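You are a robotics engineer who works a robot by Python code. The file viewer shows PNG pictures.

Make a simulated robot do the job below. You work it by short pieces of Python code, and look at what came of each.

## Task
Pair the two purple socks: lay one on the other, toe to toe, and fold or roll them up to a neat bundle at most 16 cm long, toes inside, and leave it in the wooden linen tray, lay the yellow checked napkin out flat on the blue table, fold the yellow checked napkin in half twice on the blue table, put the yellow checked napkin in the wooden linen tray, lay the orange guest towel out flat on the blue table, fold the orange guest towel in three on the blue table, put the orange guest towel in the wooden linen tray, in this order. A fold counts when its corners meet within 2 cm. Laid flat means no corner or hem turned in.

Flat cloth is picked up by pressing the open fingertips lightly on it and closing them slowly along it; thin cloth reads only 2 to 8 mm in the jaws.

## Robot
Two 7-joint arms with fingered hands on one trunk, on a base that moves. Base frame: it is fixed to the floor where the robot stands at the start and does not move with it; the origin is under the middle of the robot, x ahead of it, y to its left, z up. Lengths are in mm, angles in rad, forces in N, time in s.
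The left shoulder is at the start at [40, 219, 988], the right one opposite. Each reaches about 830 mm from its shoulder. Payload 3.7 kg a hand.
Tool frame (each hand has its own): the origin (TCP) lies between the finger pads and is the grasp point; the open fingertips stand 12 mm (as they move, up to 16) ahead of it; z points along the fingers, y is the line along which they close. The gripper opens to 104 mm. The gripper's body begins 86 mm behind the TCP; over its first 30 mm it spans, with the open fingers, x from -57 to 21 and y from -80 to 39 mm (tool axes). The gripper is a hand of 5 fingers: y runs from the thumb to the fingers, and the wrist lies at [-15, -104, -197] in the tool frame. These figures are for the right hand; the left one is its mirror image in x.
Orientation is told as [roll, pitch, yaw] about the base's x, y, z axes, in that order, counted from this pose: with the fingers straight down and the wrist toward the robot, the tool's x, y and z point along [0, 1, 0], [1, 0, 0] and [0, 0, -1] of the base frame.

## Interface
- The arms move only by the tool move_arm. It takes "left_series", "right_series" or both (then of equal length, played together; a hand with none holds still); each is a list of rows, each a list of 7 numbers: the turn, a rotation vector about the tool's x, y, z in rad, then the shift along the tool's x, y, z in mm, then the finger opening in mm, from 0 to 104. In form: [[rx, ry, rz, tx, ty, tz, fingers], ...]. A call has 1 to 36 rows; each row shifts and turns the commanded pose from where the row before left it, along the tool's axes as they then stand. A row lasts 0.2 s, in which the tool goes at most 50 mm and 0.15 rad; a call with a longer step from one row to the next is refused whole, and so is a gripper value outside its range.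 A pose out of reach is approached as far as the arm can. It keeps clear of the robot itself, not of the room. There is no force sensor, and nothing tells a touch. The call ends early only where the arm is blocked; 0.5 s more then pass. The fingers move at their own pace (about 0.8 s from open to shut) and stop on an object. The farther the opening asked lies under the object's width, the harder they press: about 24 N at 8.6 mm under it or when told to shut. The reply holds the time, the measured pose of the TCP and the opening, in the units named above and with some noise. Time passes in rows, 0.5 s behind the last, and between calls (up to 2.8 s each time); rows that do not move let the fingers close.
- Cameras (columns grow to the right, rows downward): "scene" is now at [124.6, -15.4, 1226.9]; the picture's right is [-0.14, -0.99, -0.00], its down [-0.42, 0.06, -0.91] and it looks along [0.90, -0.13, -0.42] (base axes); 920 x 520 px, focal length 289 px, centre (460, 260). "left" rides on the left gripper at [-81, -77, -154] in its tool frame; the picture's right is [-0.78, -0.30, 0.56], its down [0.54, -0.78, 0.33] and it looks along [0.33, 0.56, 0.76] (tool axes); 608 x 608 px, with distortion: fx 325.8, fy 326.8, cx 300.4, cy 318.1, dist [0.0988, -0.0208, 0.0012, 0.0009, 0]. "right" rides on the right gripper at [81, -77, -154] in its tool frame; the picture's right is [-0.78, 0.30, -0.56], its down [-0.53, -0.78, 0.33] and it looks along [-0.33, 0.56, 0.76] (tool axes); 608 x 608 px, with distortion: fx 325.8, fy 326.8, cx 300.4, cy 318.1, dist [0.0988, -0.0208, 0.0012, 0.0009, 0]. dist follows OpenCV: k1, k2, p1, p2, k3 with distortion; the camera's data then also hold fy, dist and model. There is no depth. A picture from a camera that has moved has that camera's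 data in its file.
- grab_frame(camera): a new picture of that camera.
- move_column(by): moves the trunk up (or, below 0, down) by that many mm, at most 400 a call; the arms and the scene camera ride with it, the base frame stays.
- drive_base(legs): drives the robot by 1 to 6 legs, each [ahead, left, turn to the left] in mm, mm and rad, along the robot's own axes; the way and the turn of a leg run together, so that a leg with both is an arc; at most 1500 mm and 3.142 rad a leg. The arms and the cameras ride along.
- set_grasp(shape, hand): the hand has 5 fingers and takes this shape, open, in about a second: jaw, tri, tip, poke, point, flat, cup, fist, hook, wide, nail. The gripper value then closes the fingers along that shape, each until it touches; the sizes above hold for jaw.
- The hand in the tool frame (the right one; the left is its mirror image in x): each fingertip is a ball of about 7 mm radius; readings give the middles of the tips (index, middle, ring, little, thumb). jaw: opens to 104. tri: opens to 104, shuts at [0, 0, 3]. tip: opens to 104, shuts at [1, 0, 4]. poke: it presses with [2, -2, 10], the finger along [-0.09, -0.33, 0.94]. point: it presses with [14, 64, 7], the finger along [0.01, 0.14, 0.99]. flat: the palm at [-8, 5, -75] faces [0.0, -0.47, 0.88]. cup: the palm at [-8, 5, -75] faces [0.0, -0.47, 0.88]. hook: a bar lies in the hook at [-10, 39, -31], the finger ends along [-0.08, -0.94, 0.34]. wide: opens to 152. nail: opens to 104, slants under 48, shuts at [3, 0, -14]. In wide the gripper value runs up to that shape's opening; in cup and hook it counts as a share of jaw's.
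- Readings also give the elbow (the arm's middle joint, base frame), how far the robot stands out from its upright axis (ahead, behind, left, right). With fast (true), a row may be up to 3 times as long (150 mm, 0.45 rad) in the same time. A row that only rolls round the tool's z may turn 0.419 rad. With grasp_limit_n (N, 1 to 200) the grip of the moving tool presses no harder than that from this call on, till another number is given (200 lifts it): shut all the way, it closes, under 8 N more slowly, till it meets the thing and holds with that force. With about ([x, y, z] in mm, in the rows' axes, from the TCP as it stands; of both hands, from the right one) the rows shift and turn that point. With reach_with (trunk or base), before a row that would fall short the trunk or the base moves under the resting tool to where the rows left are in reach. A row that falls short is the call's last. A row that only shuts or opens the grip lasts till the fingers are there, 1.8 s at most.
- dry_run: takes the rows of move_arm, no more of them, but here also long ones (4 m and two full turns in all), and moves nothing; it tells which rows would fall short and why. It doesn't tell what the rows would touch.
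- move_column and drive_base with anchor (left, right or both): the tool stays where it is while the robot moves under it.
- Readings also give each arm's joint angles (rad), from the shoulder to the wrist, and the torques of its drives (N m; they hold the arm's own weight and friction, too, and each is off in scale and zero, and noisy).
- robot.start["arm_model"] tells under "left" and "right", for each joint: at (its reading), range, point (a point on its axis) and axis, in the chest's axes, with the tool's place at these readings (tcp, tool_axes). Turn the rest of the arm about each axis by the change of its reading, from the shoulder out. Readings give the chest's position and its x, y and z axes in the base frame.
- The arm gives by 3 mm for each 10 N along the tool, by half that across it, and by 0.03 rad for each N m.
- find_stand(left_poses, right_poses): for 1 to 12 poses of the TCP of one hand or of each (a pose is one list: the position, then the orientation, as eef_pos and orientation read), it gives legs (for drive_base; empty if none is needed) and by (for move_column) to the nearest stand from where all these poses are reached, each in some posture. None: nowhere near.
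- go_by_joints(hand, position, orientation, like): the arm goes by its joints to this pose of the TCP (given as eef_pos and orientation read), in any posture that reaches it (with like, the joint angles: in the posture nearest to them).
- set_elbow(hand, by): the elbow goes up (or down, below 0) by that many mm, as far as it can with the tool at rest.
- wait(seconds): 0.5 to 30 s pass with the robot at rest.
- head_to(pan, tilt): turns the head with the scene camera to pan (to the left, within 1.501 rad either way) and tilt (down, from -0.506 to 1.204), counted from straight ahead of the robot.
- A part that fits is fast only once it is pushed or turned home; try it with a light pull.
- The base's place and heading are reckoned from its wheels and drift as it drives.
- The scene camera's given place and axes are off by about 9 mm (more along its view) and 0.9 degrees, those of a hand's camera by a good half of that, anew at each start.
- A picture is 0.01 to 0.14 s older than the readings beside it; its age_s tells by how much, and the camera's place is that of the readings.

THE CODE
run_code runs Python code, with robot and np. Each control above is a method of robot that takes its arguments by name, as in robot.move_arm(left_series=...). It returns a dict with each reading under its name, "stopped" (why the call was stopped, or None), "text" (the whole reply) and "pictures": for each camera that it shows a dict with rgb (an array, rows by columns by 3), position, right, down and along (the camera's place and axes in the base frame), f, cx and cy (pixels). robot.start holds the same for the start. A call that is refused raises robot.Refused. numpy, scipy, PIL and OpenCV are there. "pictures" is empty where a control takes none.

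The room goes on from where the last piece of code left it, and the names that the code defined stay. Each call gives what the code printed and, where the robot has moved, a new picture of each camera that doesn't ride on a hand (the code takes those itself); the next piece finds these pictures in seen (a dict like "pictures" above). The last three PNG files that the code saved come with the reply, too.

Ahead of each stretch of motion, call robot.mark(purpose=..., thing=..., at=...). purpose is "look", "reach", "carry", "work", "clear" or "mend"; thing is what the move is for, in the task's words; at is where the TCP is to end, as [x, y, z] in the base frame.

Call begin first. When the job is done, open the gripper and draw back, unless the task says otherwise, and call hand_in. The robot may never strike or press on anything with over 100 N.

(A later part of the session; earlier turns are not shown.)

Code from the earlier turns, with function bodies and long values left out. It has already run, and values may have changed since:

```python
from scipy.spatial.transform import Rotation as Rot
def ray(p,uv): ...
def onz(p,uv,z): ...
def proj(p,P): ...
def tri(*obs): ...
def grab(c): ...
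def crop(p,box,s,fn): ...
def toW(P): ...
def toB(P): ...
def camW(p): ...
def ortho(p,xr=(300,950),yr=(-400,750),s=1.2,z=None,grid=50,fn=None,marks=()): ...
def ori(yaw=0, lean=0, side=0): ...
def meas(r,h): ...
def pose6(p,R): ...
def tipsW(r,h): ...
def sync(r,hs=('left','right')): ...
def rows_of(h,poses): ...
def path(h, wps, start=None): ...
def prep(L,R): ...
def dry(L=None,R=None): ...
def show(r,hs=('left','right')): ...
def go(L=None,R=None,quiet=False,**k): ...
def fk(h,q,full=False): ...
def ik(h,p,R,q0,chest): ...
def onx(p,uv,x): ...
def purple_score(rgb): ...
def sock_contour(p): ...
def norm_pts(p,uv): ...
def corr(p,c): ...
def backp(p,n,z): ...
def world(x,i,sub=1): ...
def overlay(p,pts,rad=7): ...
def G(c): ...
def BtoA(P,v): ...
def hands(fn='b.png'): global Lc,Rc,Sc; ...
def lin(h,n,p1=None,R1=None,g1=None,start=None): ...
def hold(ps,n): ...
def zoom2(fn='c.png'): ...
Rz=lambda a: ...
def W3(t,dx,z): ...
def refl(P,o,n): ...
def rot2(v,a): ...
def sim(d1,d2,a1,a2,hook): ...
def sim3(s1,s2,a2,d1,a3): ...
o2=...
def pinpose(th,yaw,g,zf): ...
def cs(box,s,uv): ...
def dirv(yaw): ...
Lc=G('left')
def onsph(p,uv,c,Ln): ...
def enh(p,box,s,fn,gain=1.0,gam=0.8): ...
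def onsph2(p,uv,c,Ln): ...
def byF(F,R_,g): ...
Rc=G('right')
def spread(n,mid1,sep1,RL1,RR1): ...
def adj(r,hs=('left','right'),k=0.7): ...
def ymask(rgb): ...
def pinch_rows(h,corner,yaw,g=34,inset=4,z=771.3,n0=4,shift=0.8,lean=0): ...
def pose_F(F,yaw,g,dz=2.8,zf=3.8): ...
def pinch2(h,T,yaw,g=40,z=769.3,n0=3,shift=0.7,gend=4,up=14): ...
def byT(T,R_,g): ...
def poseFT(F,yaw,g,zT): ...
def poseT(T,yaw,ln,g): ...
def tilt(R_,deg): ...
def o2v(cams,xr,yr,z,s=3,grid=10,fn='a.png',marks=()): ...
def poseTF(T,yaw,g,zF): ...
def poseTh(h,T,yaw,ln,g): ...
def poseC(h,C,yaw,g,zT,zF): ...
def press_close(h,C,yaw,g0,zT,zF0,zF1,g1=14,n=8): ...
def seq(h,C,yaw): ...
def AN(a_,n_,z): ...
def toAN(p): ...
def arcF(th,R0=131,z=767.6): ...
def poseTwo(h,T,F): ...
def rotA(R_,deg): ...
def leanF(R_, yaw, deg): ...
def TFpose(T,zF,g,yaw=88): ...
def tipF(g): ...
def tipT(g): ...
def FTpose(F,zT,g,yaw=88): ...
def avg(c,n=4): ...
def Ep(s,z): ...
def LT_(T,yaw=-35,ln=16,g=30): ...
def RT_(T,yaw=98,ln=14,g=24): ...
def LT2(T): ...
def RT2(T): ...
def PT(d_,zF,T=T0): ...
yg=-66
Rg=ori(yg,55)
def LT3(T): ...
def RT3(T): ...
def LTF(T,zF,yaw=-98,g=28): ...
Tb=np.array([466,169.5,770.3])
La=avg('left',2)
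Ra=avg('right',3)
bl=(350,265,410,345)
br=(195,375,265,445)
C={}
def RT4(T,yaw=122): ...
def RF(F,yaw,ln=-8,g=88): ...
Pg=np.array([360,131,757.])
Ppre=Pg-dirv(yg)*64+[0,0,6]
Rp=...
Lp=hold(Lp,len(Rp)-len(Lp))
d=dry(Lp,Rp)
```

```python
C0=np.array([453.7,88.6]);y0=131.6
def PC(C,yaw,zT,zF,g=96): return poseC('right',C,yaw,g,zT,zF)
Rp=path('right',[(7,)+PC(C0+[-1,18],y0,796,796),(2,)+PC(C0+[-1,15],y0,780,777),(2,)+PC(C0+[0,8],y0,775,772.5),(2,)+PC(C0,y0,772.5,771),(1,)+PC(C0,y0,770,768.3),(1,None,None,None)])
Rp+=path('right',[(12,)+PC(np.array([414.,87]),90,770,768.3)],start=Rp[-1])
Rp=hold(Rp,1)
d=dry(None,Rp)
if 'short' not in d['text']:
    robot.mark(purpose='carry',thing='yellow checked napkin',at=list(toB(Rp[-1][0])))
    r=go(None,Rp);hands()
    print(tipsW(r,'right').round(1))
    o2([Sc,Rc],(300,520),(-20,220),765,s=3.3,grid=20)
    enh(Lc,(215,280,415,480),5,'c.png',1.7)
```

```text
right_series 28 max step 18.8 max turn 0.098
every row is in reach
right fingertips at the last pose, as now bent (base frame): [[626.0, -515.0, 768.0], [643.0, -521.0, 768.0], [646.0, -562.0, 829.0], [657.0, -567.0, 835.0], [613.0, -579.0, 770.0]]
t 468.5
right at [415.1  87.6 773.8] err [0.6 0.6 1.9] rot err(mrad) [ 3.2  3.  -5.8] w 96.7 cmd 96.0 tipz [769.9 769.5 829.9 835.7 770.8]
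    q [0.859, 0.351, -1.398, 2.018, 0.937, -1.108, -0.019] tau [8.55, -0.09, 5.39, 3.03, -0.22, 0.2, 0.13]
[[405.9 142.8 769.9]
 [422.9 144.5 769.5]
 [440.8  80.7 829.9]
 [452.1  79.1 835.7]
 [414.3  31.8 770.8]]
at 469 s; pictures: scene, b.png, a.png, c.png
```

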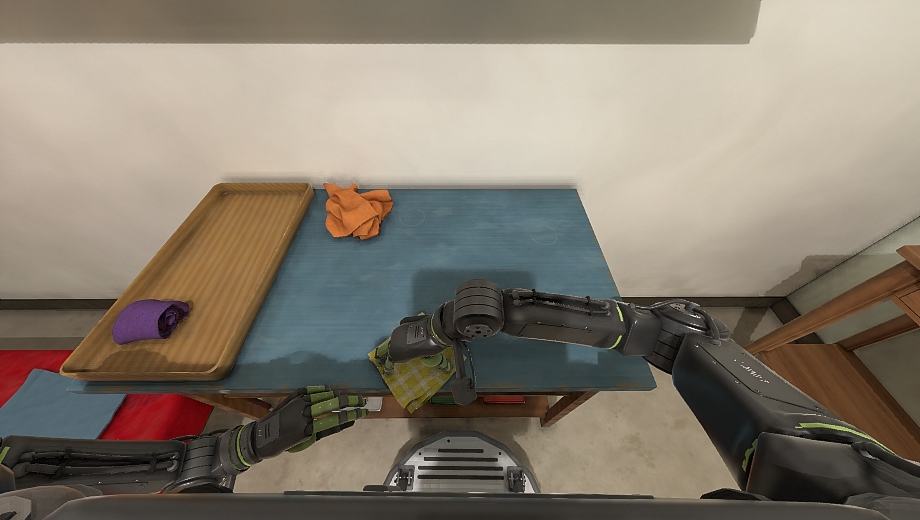

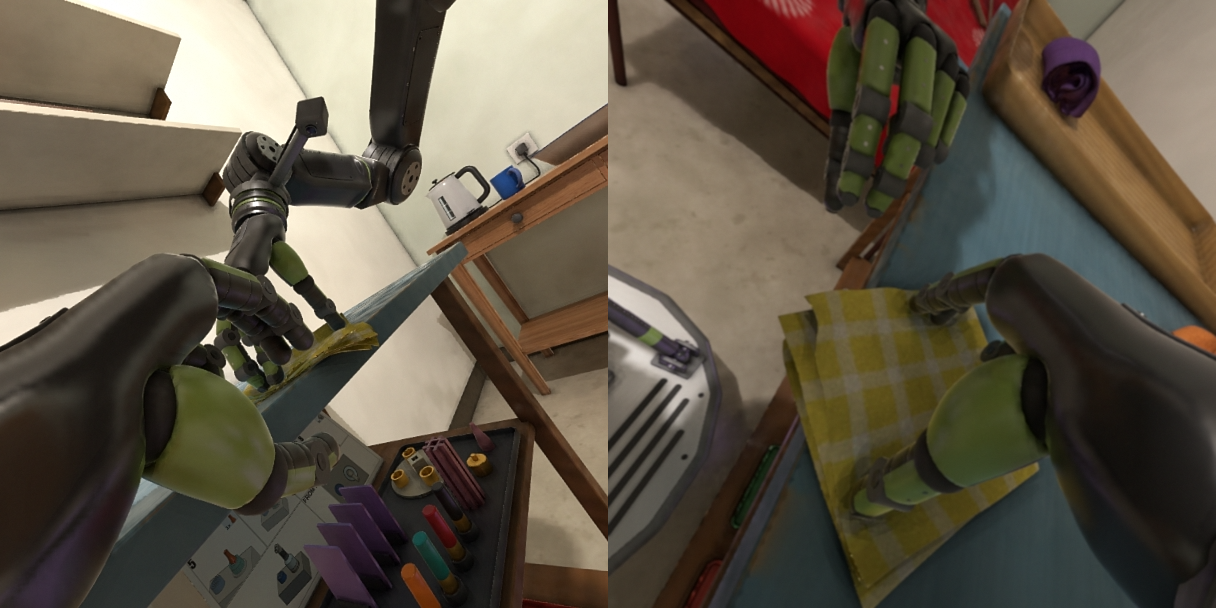

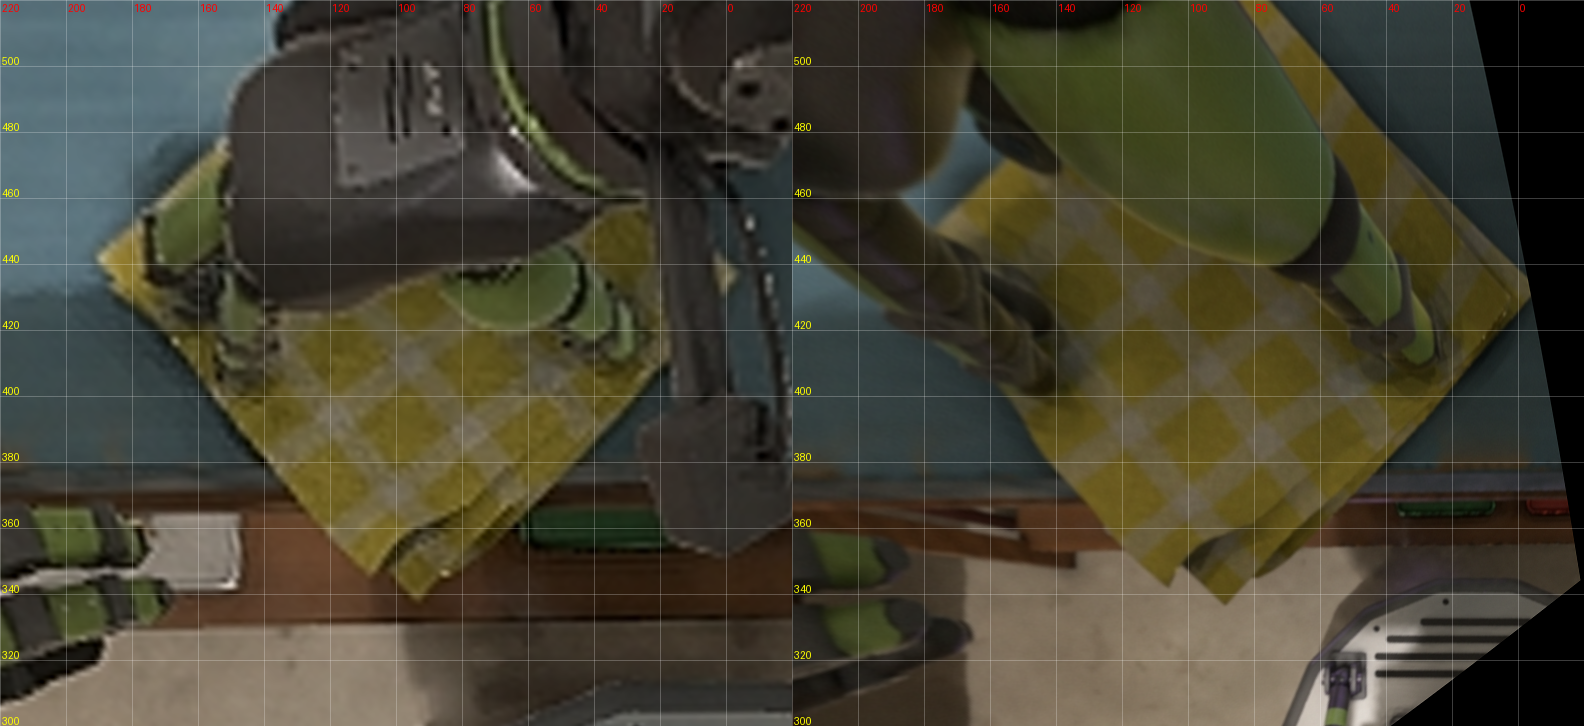

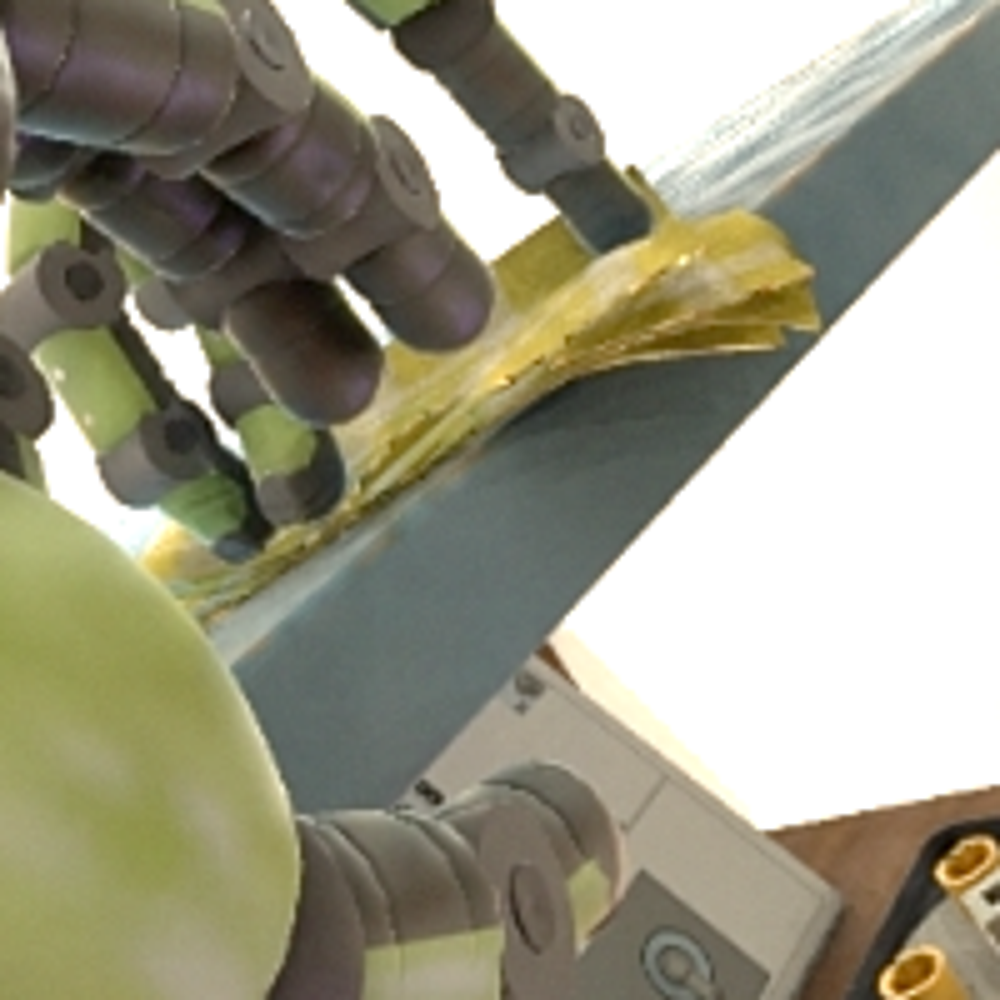

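```python
La=avg('left',2);Ra=avg('right',3)
bl=(320,305,390,365);br=(160,280,235,375)
enh(La,bl,16,'a.png',1.8);enh(Ra,br,11,'c.png',2.2)
print(La['position'],Ra['position'])
```

```text
[195.6 302.4 792. ] [332.3  16.3 926.4]
at 469 s; pictures: a.png, c.png
```

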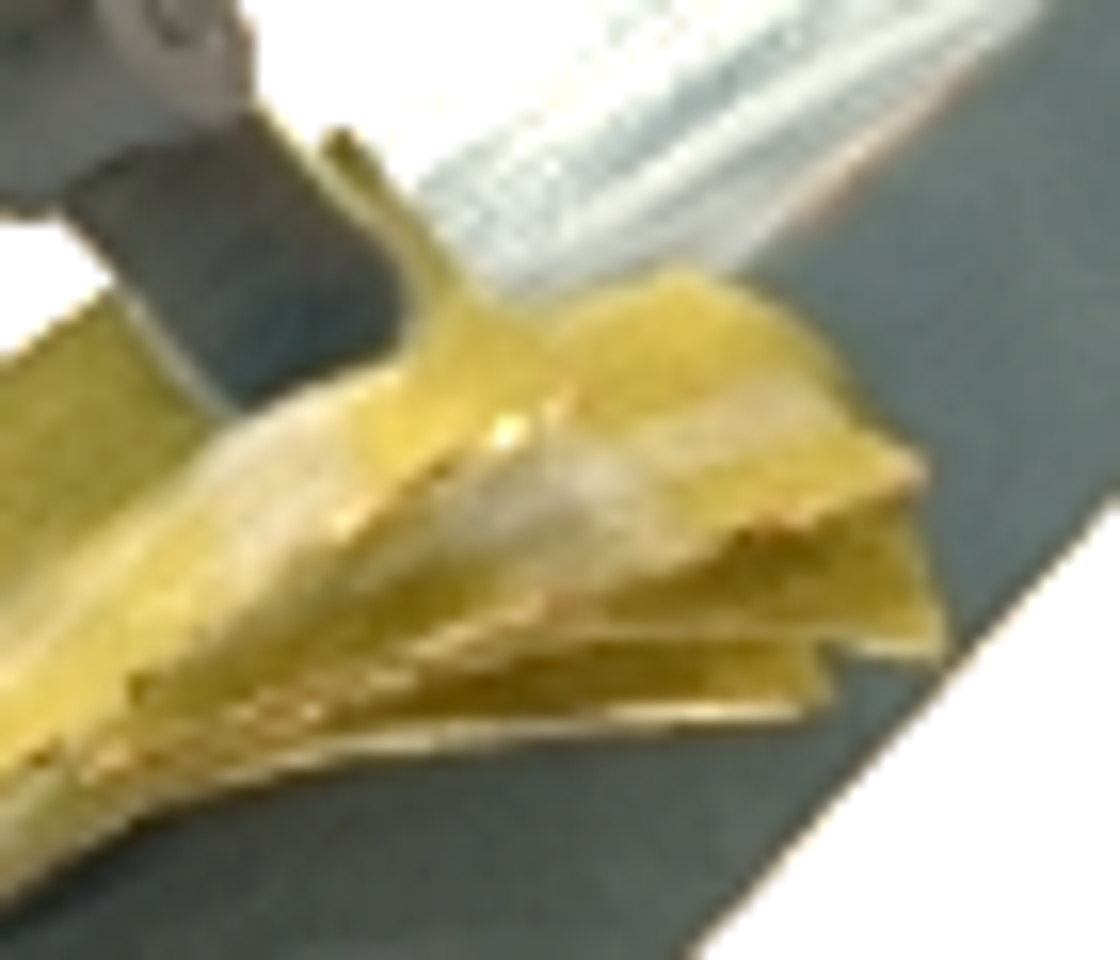

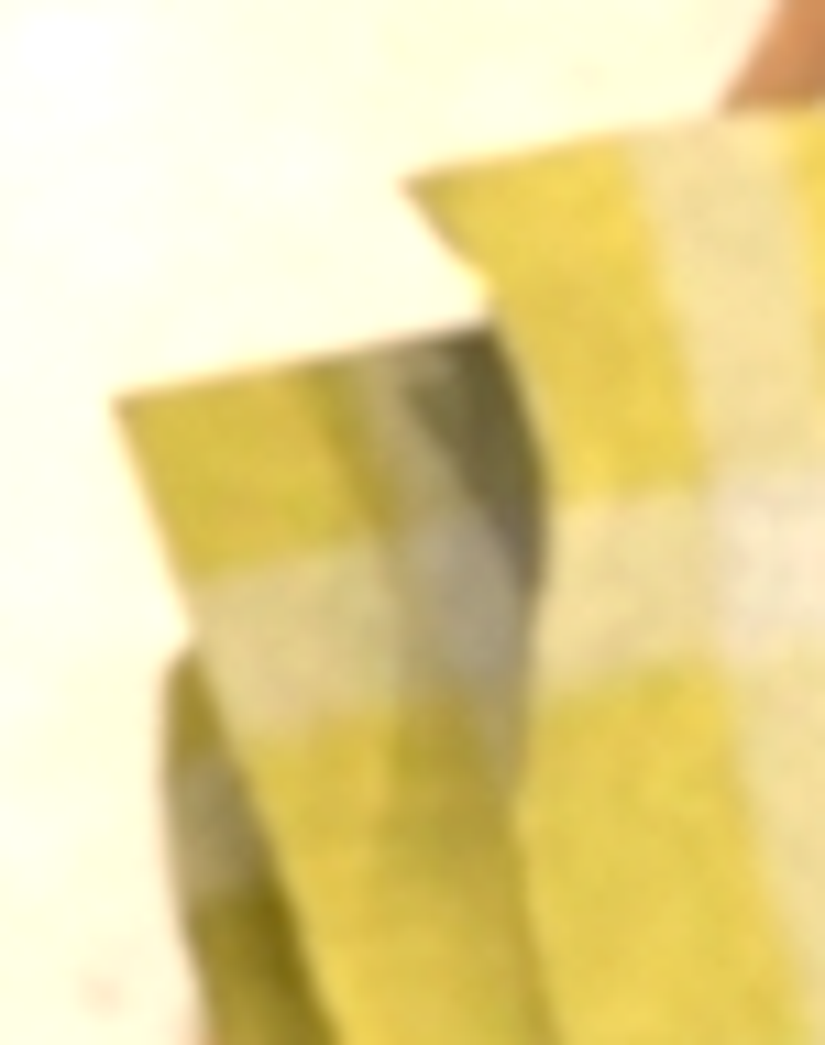

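```python
C={}
for nm,a,b in [('LT',(575,395),(402,183)),('LB',(928,470),(115,402)),('RB',(945,660),(190,620))]:
    X,e=tri((La,cs(bl,16,a)),(Ra,cs(br,11,b)));print(nm,X.round(1),e);C[nm]=X
o,dv=ray(La,cs(bl,16,(830,700)))
t_=dv@(C['RB']-o);print('RT near',(o+dv*t_).round(1),(o+dv*(t_-8)).round(1))
for nm,a,b in [('LT side hem 40',(130,700),None)]:
    print(onz(La,cs(bl,16,a),765))
print(tri((La,(350,319)),(Ra,(212,345))))
```

```text
LT [342.5 104.8 767.2] [0.3, 0.3]
LB [337.2  93.  754.7] [0.2, 0.2]
RB [345.9  88.8 745.4] [0.6, 0.6]
RT near [350.1  91.7 746.5] [345.5  98.1 747.9]
[374.2 107.8 765. ]
(array([359.5,  81.7, 774.7]), [0.6, 0.6])
at 469 s; pictures: none, as the robot has not moved
```

```python
Rp=path('right',[(4,)+PC(np.array([395.,88]),85,770,768.0),(1,None,None,None),(3,)+PC(np.array([397.,86]),85,800,800),(6,(440,0,860),ori(90,12),60)])
d=dry(None,Rp)
if 'short' not in d['text']:
    robot.mark(purpose='carry',thing='yellow checked napkin',at=list(toB(Rp[3][0])))
    r=go(None,Rp);hands()
    o2([Sc,Rc],(300,520),(-20,220),762,s=3.3,grid=20)
    enh(Lc,(280,290,410,400),9,'c.png',1.8)
```

```text
right_series 14 max step 24.0 max turn 0.036
every row is in reach
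right fingertips at the last pose, as now bent (base frame): [[630.0, -583.0, 868.0], [646.0, -588.0, 869.0], [637.0, -663.0, 914.0], [648.0, -669.0, 920.0], [602.0, -689.0, 846.0]]
t 471.9
right at [440.2   0.2 861.8] err [0.2 0.2 1.8] rot err(mrad) [-0.4 -3.9 -5.6] w 56.9 cmd 60.0 tipz [865.6 865.4 915.5 921.6 852.2]
    q [0.885, 0.745, -1.157, 2.234, 1.333, -0.962, -0.274] tau [9.21, 0.83, 6.62, 2.21, 0.13, 0.65, 0.11]
at 472 s; pictures: scene, b.png, a.png, c.png
```

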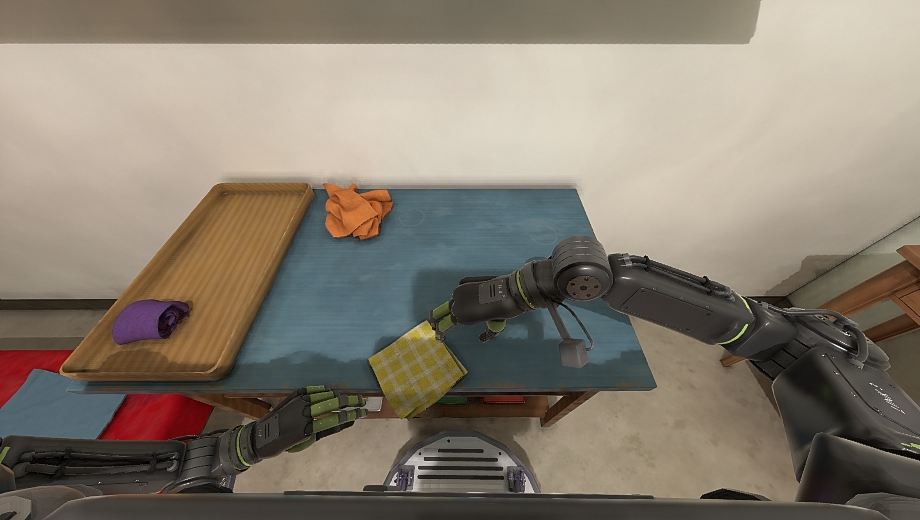

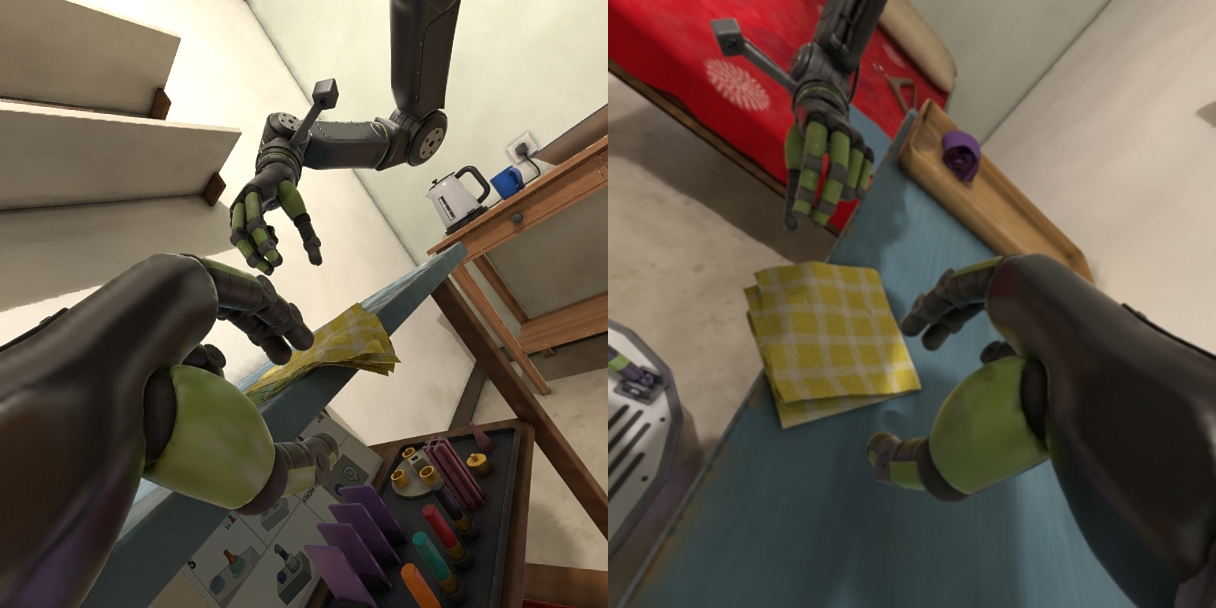

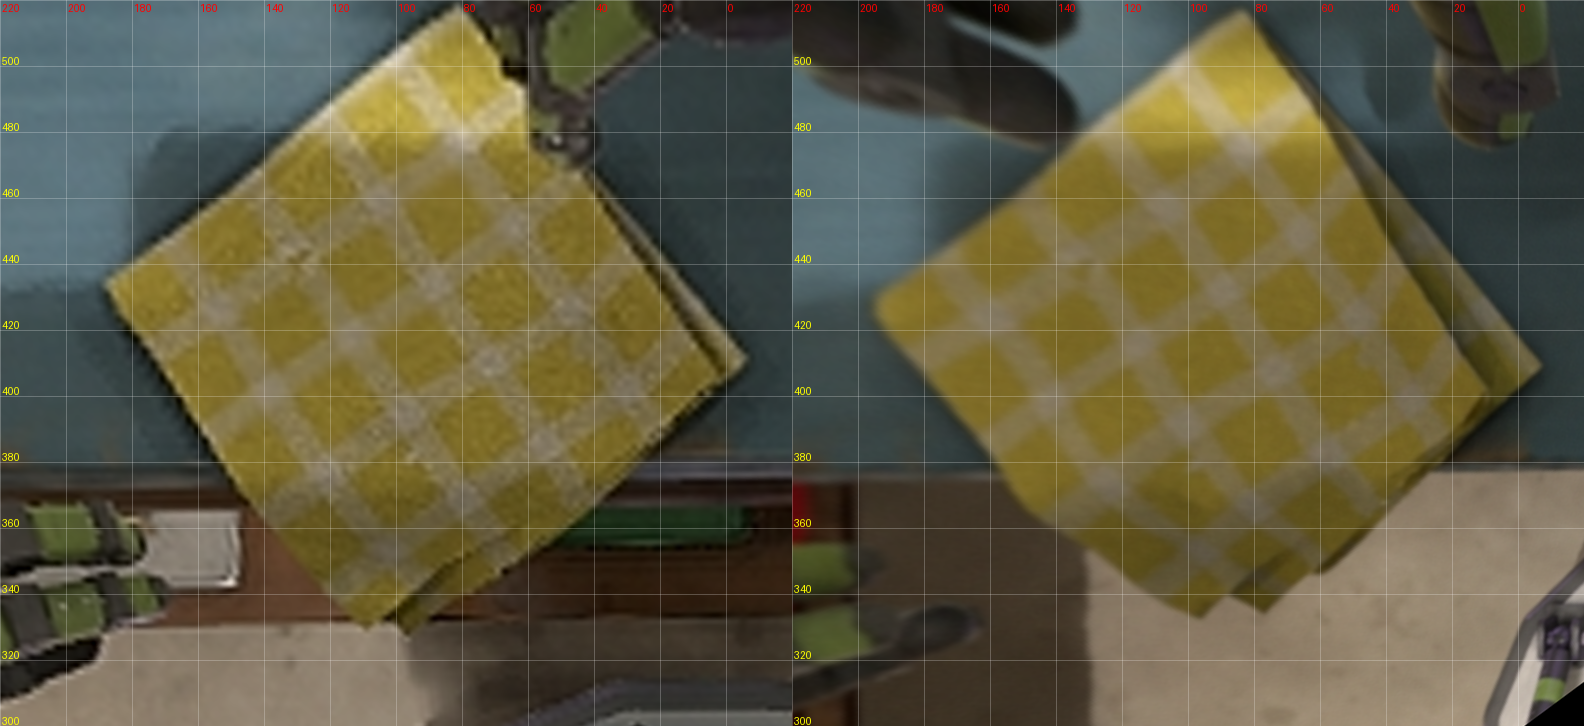

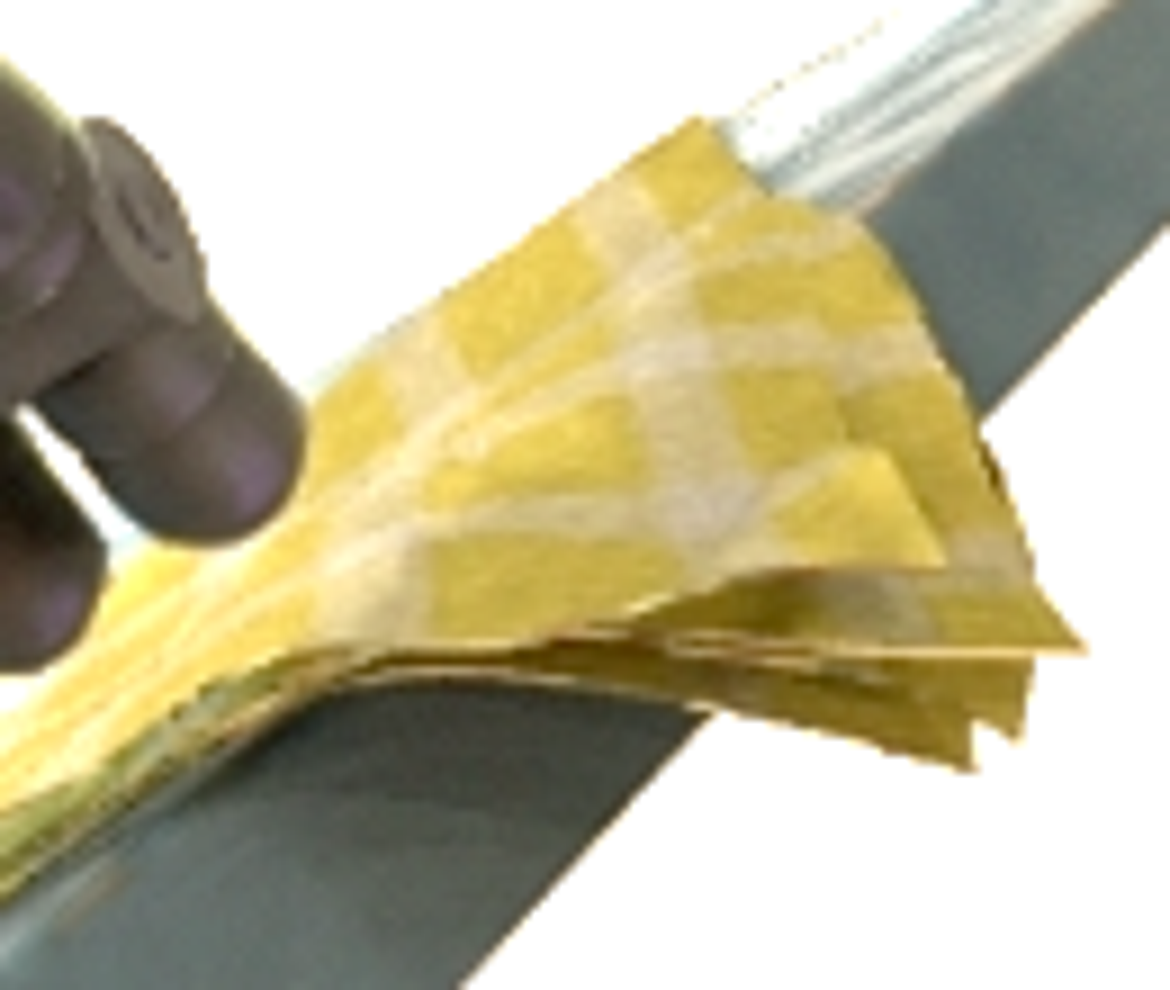

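```python
yg=-60;Rg=ori(yg,64);Pg=np.array([356,101,750.])
Lp=path('left',[(3,Pg-dirv(yg)*62+[0,0,2],Rg,56),(5,Pg,Rg,56)])
Lp+=lin('left',5,Pg+[0,0,9],Rg,0,start=Lp[-1]);Lp=hold(Lp,2)
Hc=np.array([430,470,965.]);RH3=ori(45,0,-48)
L2=path('left',[(4,(368,104,805),Rot.from_euler('y',18,degrees=True).as_matrix()@Rg,0),(6,(430,125,890),Rot.from_euler('y',58,degrees=True).as_matrix()@Rg,0),(5,(495,200,950),ori(0,0,-50),0),(5,(485,330,965),ori(22,0,-50),0),(6,Hc,RH3,0)],start=Lp[-1])
d=dry(Lp,None);d2=robot.dry_run(**prep(Lp[::3]+[Lp[-1]]+L2,None)[0]);print(d2['text'])
if 'short' not in d['text']:
    robot.mark(purpose='reach',thing='yellow checked napkin',at=list(toB(Lp[-1][0])))
    r=go(Lp,None);hands()
    enh(Lc,(200,280,450,500),4,'a.png',1.7);enh(Rc,(110,200,330,440),5,'c.png',1.9)
```

```text
left_series 15 max step 14.9 max turn 0.063
every row is in reach
left fingertips at the last pose, as now bent (base frame): [[567.0, -533.0, 783.0], [583.0, -530.0, 783.0], [587.0, -458.0, 777.0], [596.0, -450.0, 778.0], [570.0, -505.0, 731.0]]
left hand would fall short: row 18, 19, 20, 21 (row 18: joint 3 at its end (1 is at the shoulder); short by 6.0 mm and 0.017 rad; another posture of the arm reaches the last pose; with reach_with the robot looks for a place from which the rows are in reach)
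left fingertips at the last pose, as now bent (base frame): [[793.0, -186.0, 967.0], [788.0, -176.0, 955.0], [732.0, -141.0, 982.0], [725.0, -131.0, 978.0], [737.0, -206.0, 961.0]]
t 475.4
left at [355.4 100.5 759.4] err [-0.6 -0.5  0.4] rot err(mrad) [ 0.5 -2.8  1.6] w 0.2 cmd 0.0 tipz [760.8 763.7 777.1 778.5 746.2]
    q [0.59, 1.056, -2.042, 1.885, 0.874, 1.129, -0.428] tau [3.9, 7.5, 1.7, 3.74, -0.28, 0.57, 0.07]
at 476 s; pictures: scene, b.png, a.png, c.png
```

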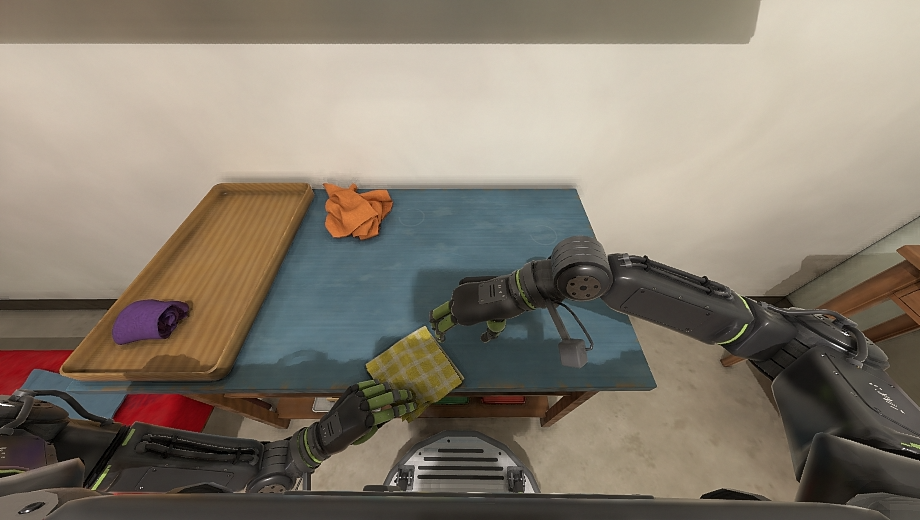

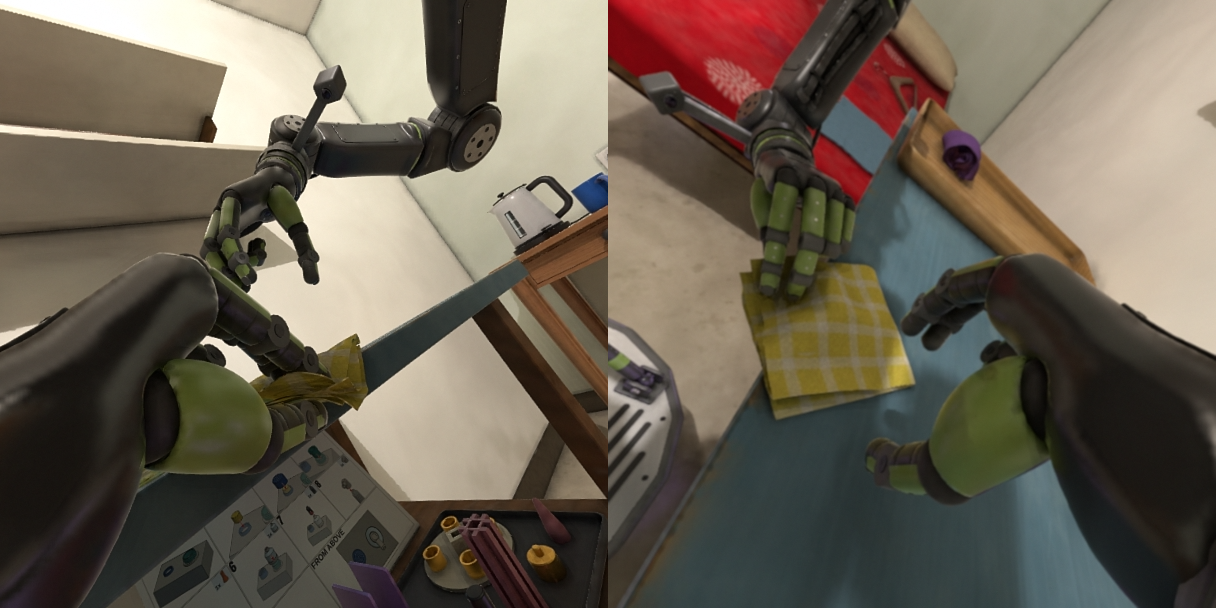

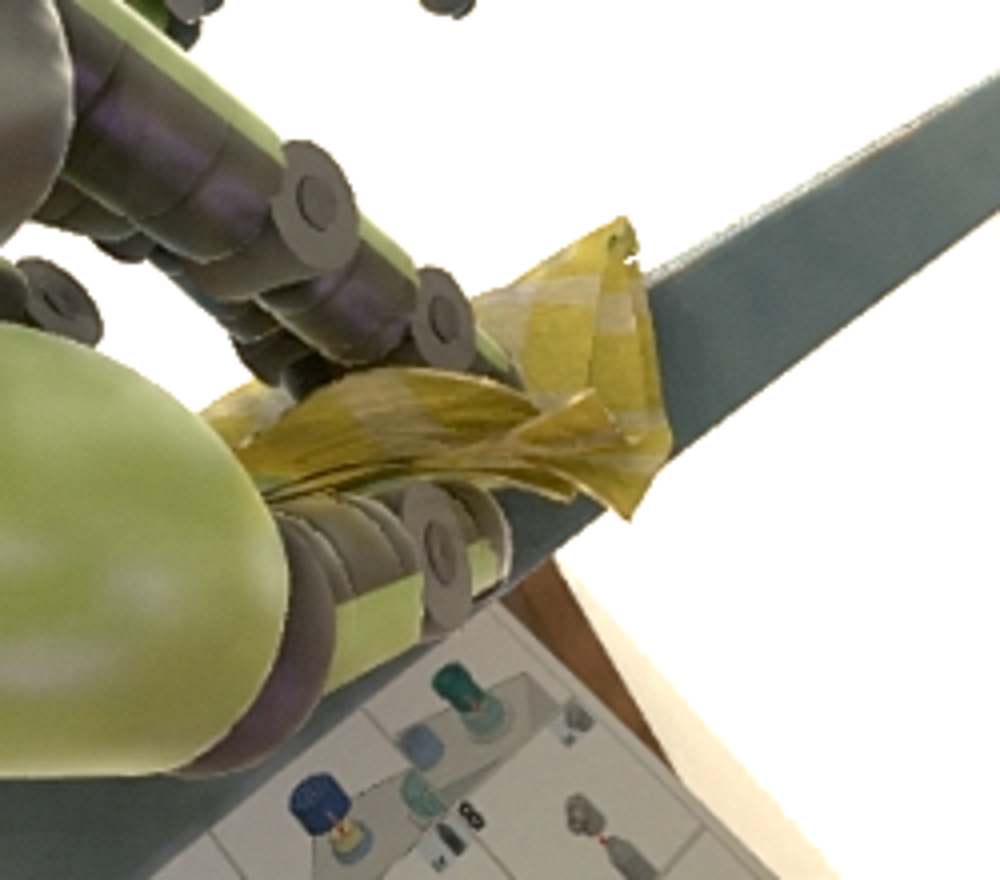

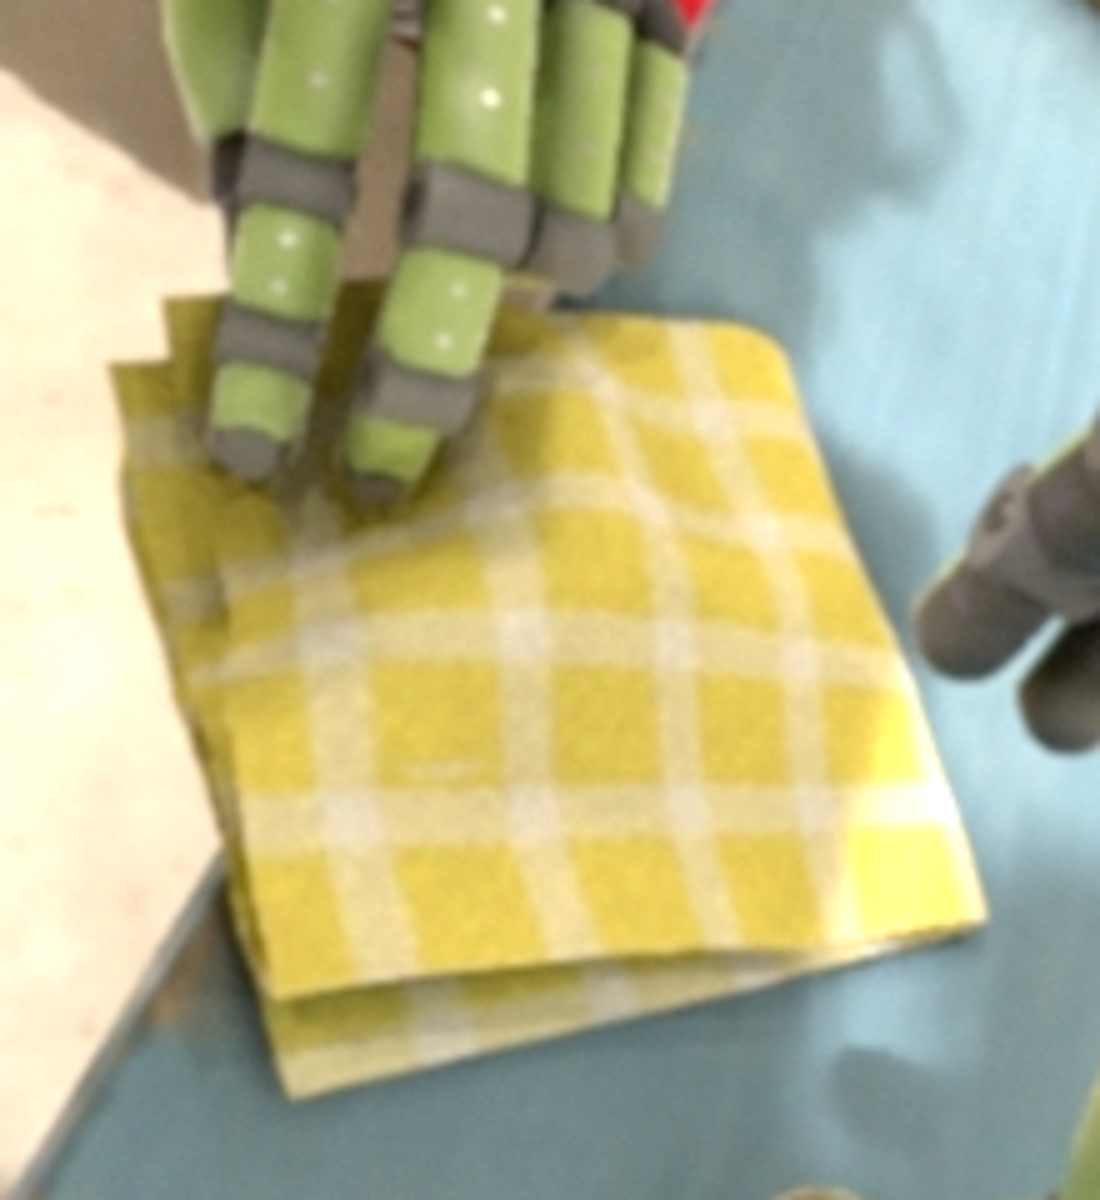

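```python
Ry=lambda a: Rot.from_euler('y',a,degrees=True).as_matrix()
def carry(w3,w4,Hc,RHx):
    return path('left',[(4,(368,104,805),Ry(18)@Rg,0),(6,(440,125,885),Ry(55)@Rg,0),(6,)+w3+(0,),(6,)+w4+(0,),(7,Hc,RHx,0)])
for nm,w3,w4,Hc_,RHx in [('a',((540,190,945),ori(-10,0,-45)),((530,340,960),ori(15,0,-45)),(430,470,962),ori(45,0,-42)),
                 ('b',((520,220,940),ori(-20,0,-48)),((510,360,960),ori(5,0,-48)),(430,470,962),ori(45,0,-48)),
                 ('c',((560,190,945),ori(-5,5,-45)),((560,360,960),ori(20,5,-42)),(440,480,962),ori(45,5,-38))]:
    P=carry(w3,w4,Hc_,RHx);print(nm);d=dry(P,None)
print(robot.start['arm_model']['left'] if False else [ (j['range']) for j in robot.start['arm_model']['left']['joints']] if 'joints' in robot.start['arm_model']['left'] else robot.start['arm_model']['left'].keys())
```

```text
a
left_series 29 max step 28.7 max turn 0.108
left hand would fall short: row 15, 16, 17, 18, 19, 20, 21, 22, 23 (row 15: joint 3, 7 at its end (1 is at the shoulder); short by 21.0 mm and 0.07 rad; another posture of the arm reaches the last pose; with reach_with the robot looks for a place from which the rows are in reach)
left fingertips at the last pose, as now bent (base frame): [[769.0, -198.0, 964.0], [767.0, -184.0, 950.0], [732.0, -135.0, 993.0], [725.0, -125.0, 988.0], [754.0, -196.0, 956.0]]
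b
left_series 29 max step 26.0 max turn 0.108
left hand would fall short: row 17, 18, 19, 20, 21, 22, 23, 24, 25 (row 17: joint 3, 7 at its end (1 is at the shoulder); short by 11.0 mm and 0.035 rad; another posture of the arm reaches the last pose; with reach_with the robot looks for a place from which the rows are in reach)
left fingertips at the last pose, as now bent (base frame): [[769.0, -197.0, 964.0], [768.0, -185.0, 950.0], [731.0, -133.0, 986.0], [724.0, -123.0, 980.0], [754.0, -197.0, 956.0]]
c
left_series 29 max step 33.2 max turn 0.108
left hand would fall short: row 15, 16, 17, 18, 19, 20, 21, 22, 23, 24 (row 15: joint 3, 7 at its end (1 is at the shoulder); short by 17.0 mm and 0.052 rad; another posture of the arm reaches the last pose; with reach_with the robot looks for a place from which the rows are in reach)
left fingertips at the last pose, as now bent (base frame): [[782.0, -192.0, 963.0], [781.0, -177.0, 951.0], [743.0, -133.0, 996.0], [736.0, -123.0, 993.0], [767.0, -190.0, 955.0]]
dict_keys(['at', 'range', 'point', 'axis', 'slides', 'tcp', 'tool_axes'])
at 479 s; pictures: scene
```

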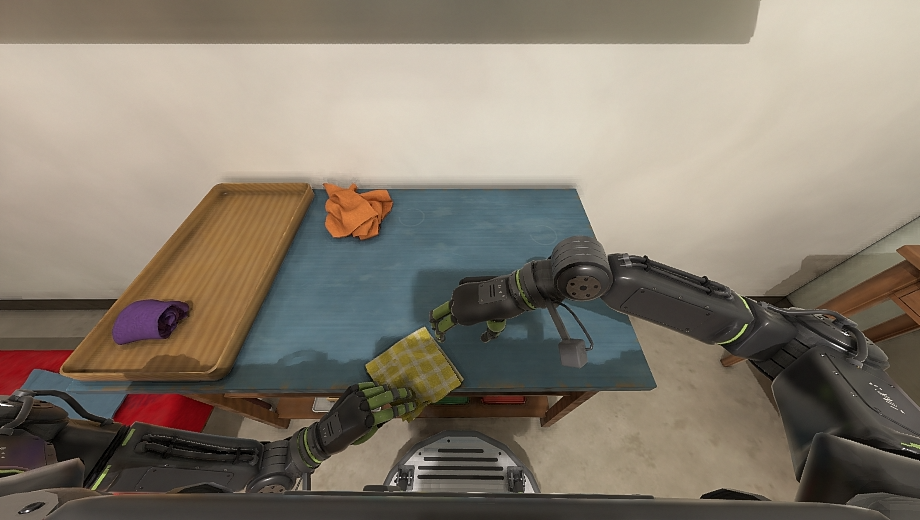

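```python
print(robot.start['arm_model']['left']['range'])
import re
def carry2(w2,w3,w4,Hc,RHx):
    return path('left',[(4,(368,104,805),Ry(14)@Rg,0),(6,)+w2+(0,),(6,)+w3+(0,),(6,)+w4+(0,),(7,Hc,RHx,0)])
V={'d':(((440,110,880),ori(-45,25,-12)),((520,130,940),ori(-30,0,-25)),((530,300,960),ori(0,0,-42)),(430,470,962),ori(45,0,-45)),
   'e':(((440,110,880),ori(-45,20,-5)),((520,130,940),ori(-25,0,-12)),((530,300,960),ori(5,0,-35)),(430,470,962),ori(45,0,-45)),
   'f':(((440,90,880),ori(-50,20,-20)),((500,90,945),ori(-45,-5,-40)),((530,280,960),ori(-5,-5,-45)),(430,470,962),ori(45,0,-45)),
   'g':(((450,110,880),ori(-35,25,-5)),((540,150,940),ori(-10,5,-15)),((540,320,960),ori(20,0,-30)),(430,470,962),ori(45,0,-40))}
for nm,v in V.items():
    P=carry2(*v);print(nm);d=robot.dry_run(**prep(P,None)[0]);print(d['text'][:260])
```

```text
[[-1.15192, 2.96706], [-0.40143, 2.56563], [-2.56563, 2.56563], [0.03491, 2.51327], [-2.86234, 2.86234], [-2.00713, 2.00713], [-3.00197, 3.00197]]
d
left hand would fall short: row 10, 12, 13, 14, 15, 16 (row 10: joint 4 at its end (1 is at the shoulder); short by 9.0 mm and 0.052 rad; another posture of the arm reaches the last pose; with reach_with the robot looks for a place from which the rows are in r
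e
left hand would fall short: row 8, 9, 10, 11, 12, 13, 14, 15, 16 (row 8: joint 4 at its end (1 is at the shoulder); short by 7.0 mm and 0.035 rad; another posture of the arm reaches the last pose; with reach_with the robot looks for a place from which the rows
f
every row is in reach
left fingertips at the last pose, as now bent (base frame): [[769.0, -198.0, 964.0], [768.0, -184.0, 950.0], [731.0, -134.0, 989.0], [724.0, -124.0, 984.0], [754.0, -196.0, 956.0]]
g
left hand would fall short: row 8, 9, 10, 11, 12, 13, 14, 15, 16 (row 8: joint 4 at its end (1 is at the shoulder); short by 11.0 mm and 0.052 rad; another posture of the arm reaches the last pose; with reach_with the robot looks for a place from which the row
at 482 s; pictures: scene
```

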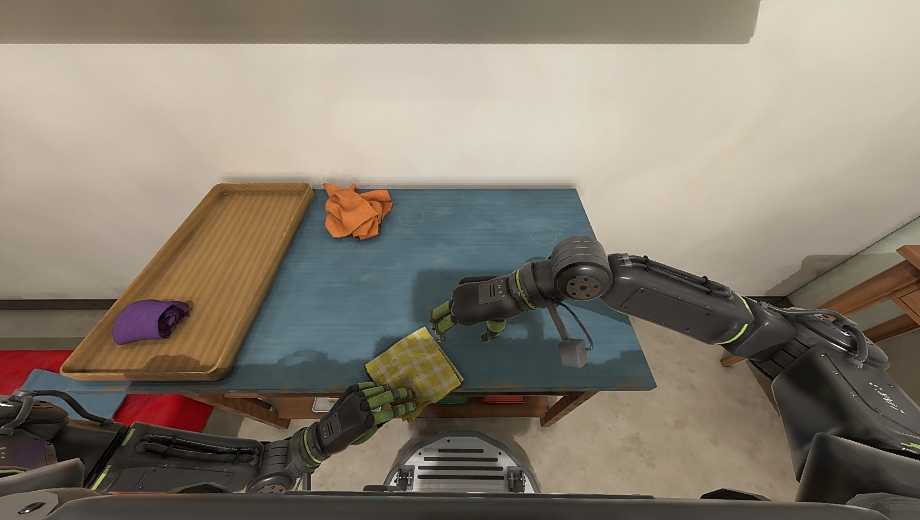

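```python
psi=-16;RH4=ori(psi,0,-25);d4=dirv(psi);Hc=np.array([405,514,952.])
Lp=path('left',[(4,(368,104,805),Ry(14)@Rg,0),(6,(440,90,880),ori(-50,20,-20),0),(6,(500,100,945),ori(-45,-5,-40),0),(7,(500,300,955),ori(-28,-3,-38),0),(8,Hc,RH4,0)])
Rp=hold(path('right',[(7,(470,-150,890),ori(75,18),50)]),len(Lp)-7)
Pend=np.array([530,478,798.])
lay=[(3,(402,515,915),RH4,0),(3,(440,504,880),leanF(RH4,psi,8),0),(3,(485,491,838),leanF(RH4,psi,17),0),(4,Pend,leanF(RH4,psi,26),0)]
L2=path('left',lay,start=Lp[-1])
d=dry(Lp,Rp);d2=robot.dry_run(**prep(Lp[:-1]+L2[2::3]+[L2[-1]],None)[0]);print(d2['text'][:300])
if 'short' not in d['text'] and 'short' not in d2['text']:
    robot.mark(purpose='carry',thing='yellow checked napkin',at=list(toB(Hc)))
    r=go(hold(Lp,1),hold(Rp,1));hands()
    enh(Sc,(20,220,280,430),5,'s.png',1.3)
```

```text
left_series 31 max step 36.9 max turn 0.104
right_series 31 max step 28.3 max turn 0.040
every row is in reach
left fingertips at the last pose, as now bent (base frame): [[750.0, -150.0, 950.0], [764.0, -139.0, 941.0], [780.0, -97.0, 999.0], [785.0, -85.0, 999.0], [745.0, -134.0, 946.0]]
right fingertips at the last pose, as now bent (base frame): [[612.0, -754.0, 899.0], [627.0, -764.0, 899.0], [606.0, -823.0, 942.0], [614.0, -832.0, 948.0], [579.0, -818.0, 877.0]]
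every row is in reach
left fingertips at the last pose, as now bent (base frame): [[856.0, -225.0, 796.0], [866.0, -212.0, 785.0], [904.0, -185.0, 842.0], [910.0, -173.0, 843.0], [850.0, -209.0, 797.0]]
t 494.1
left at [402.8 514.5 950.8] err [-2.2  0.5 -1.2] rot err(mrad) [-7.5 -2.  -0.8] w 0.2 cmd 0.0 tipz [951.5 940.9 999.7 999.9 946.1]
    q [1.248, 1.995, -1.421, 1.641, 2.452, -1.171, -0.705] tau [0.68, 4.85, 7.14, 0.07, 0.59, 0.23, 0.18]
right at [ 470.9 -150.3  891.5] err [ 0.9 -0.3  1.5] rot err(mrad) [-6.9  1.8  1. ] w 50.3 cmd 50.0 tipz [896.8 897.4 942.4 948.6 878.9]
    q [0.738, 1.33, -0.962, 2.265, 1.855, -0.693, -0.7] tau [6.4, 5.45, 6.73, 1.63, 0.4, 0.65, 0.03]
at 495 s; pictures: scene, b.png, s.png
```

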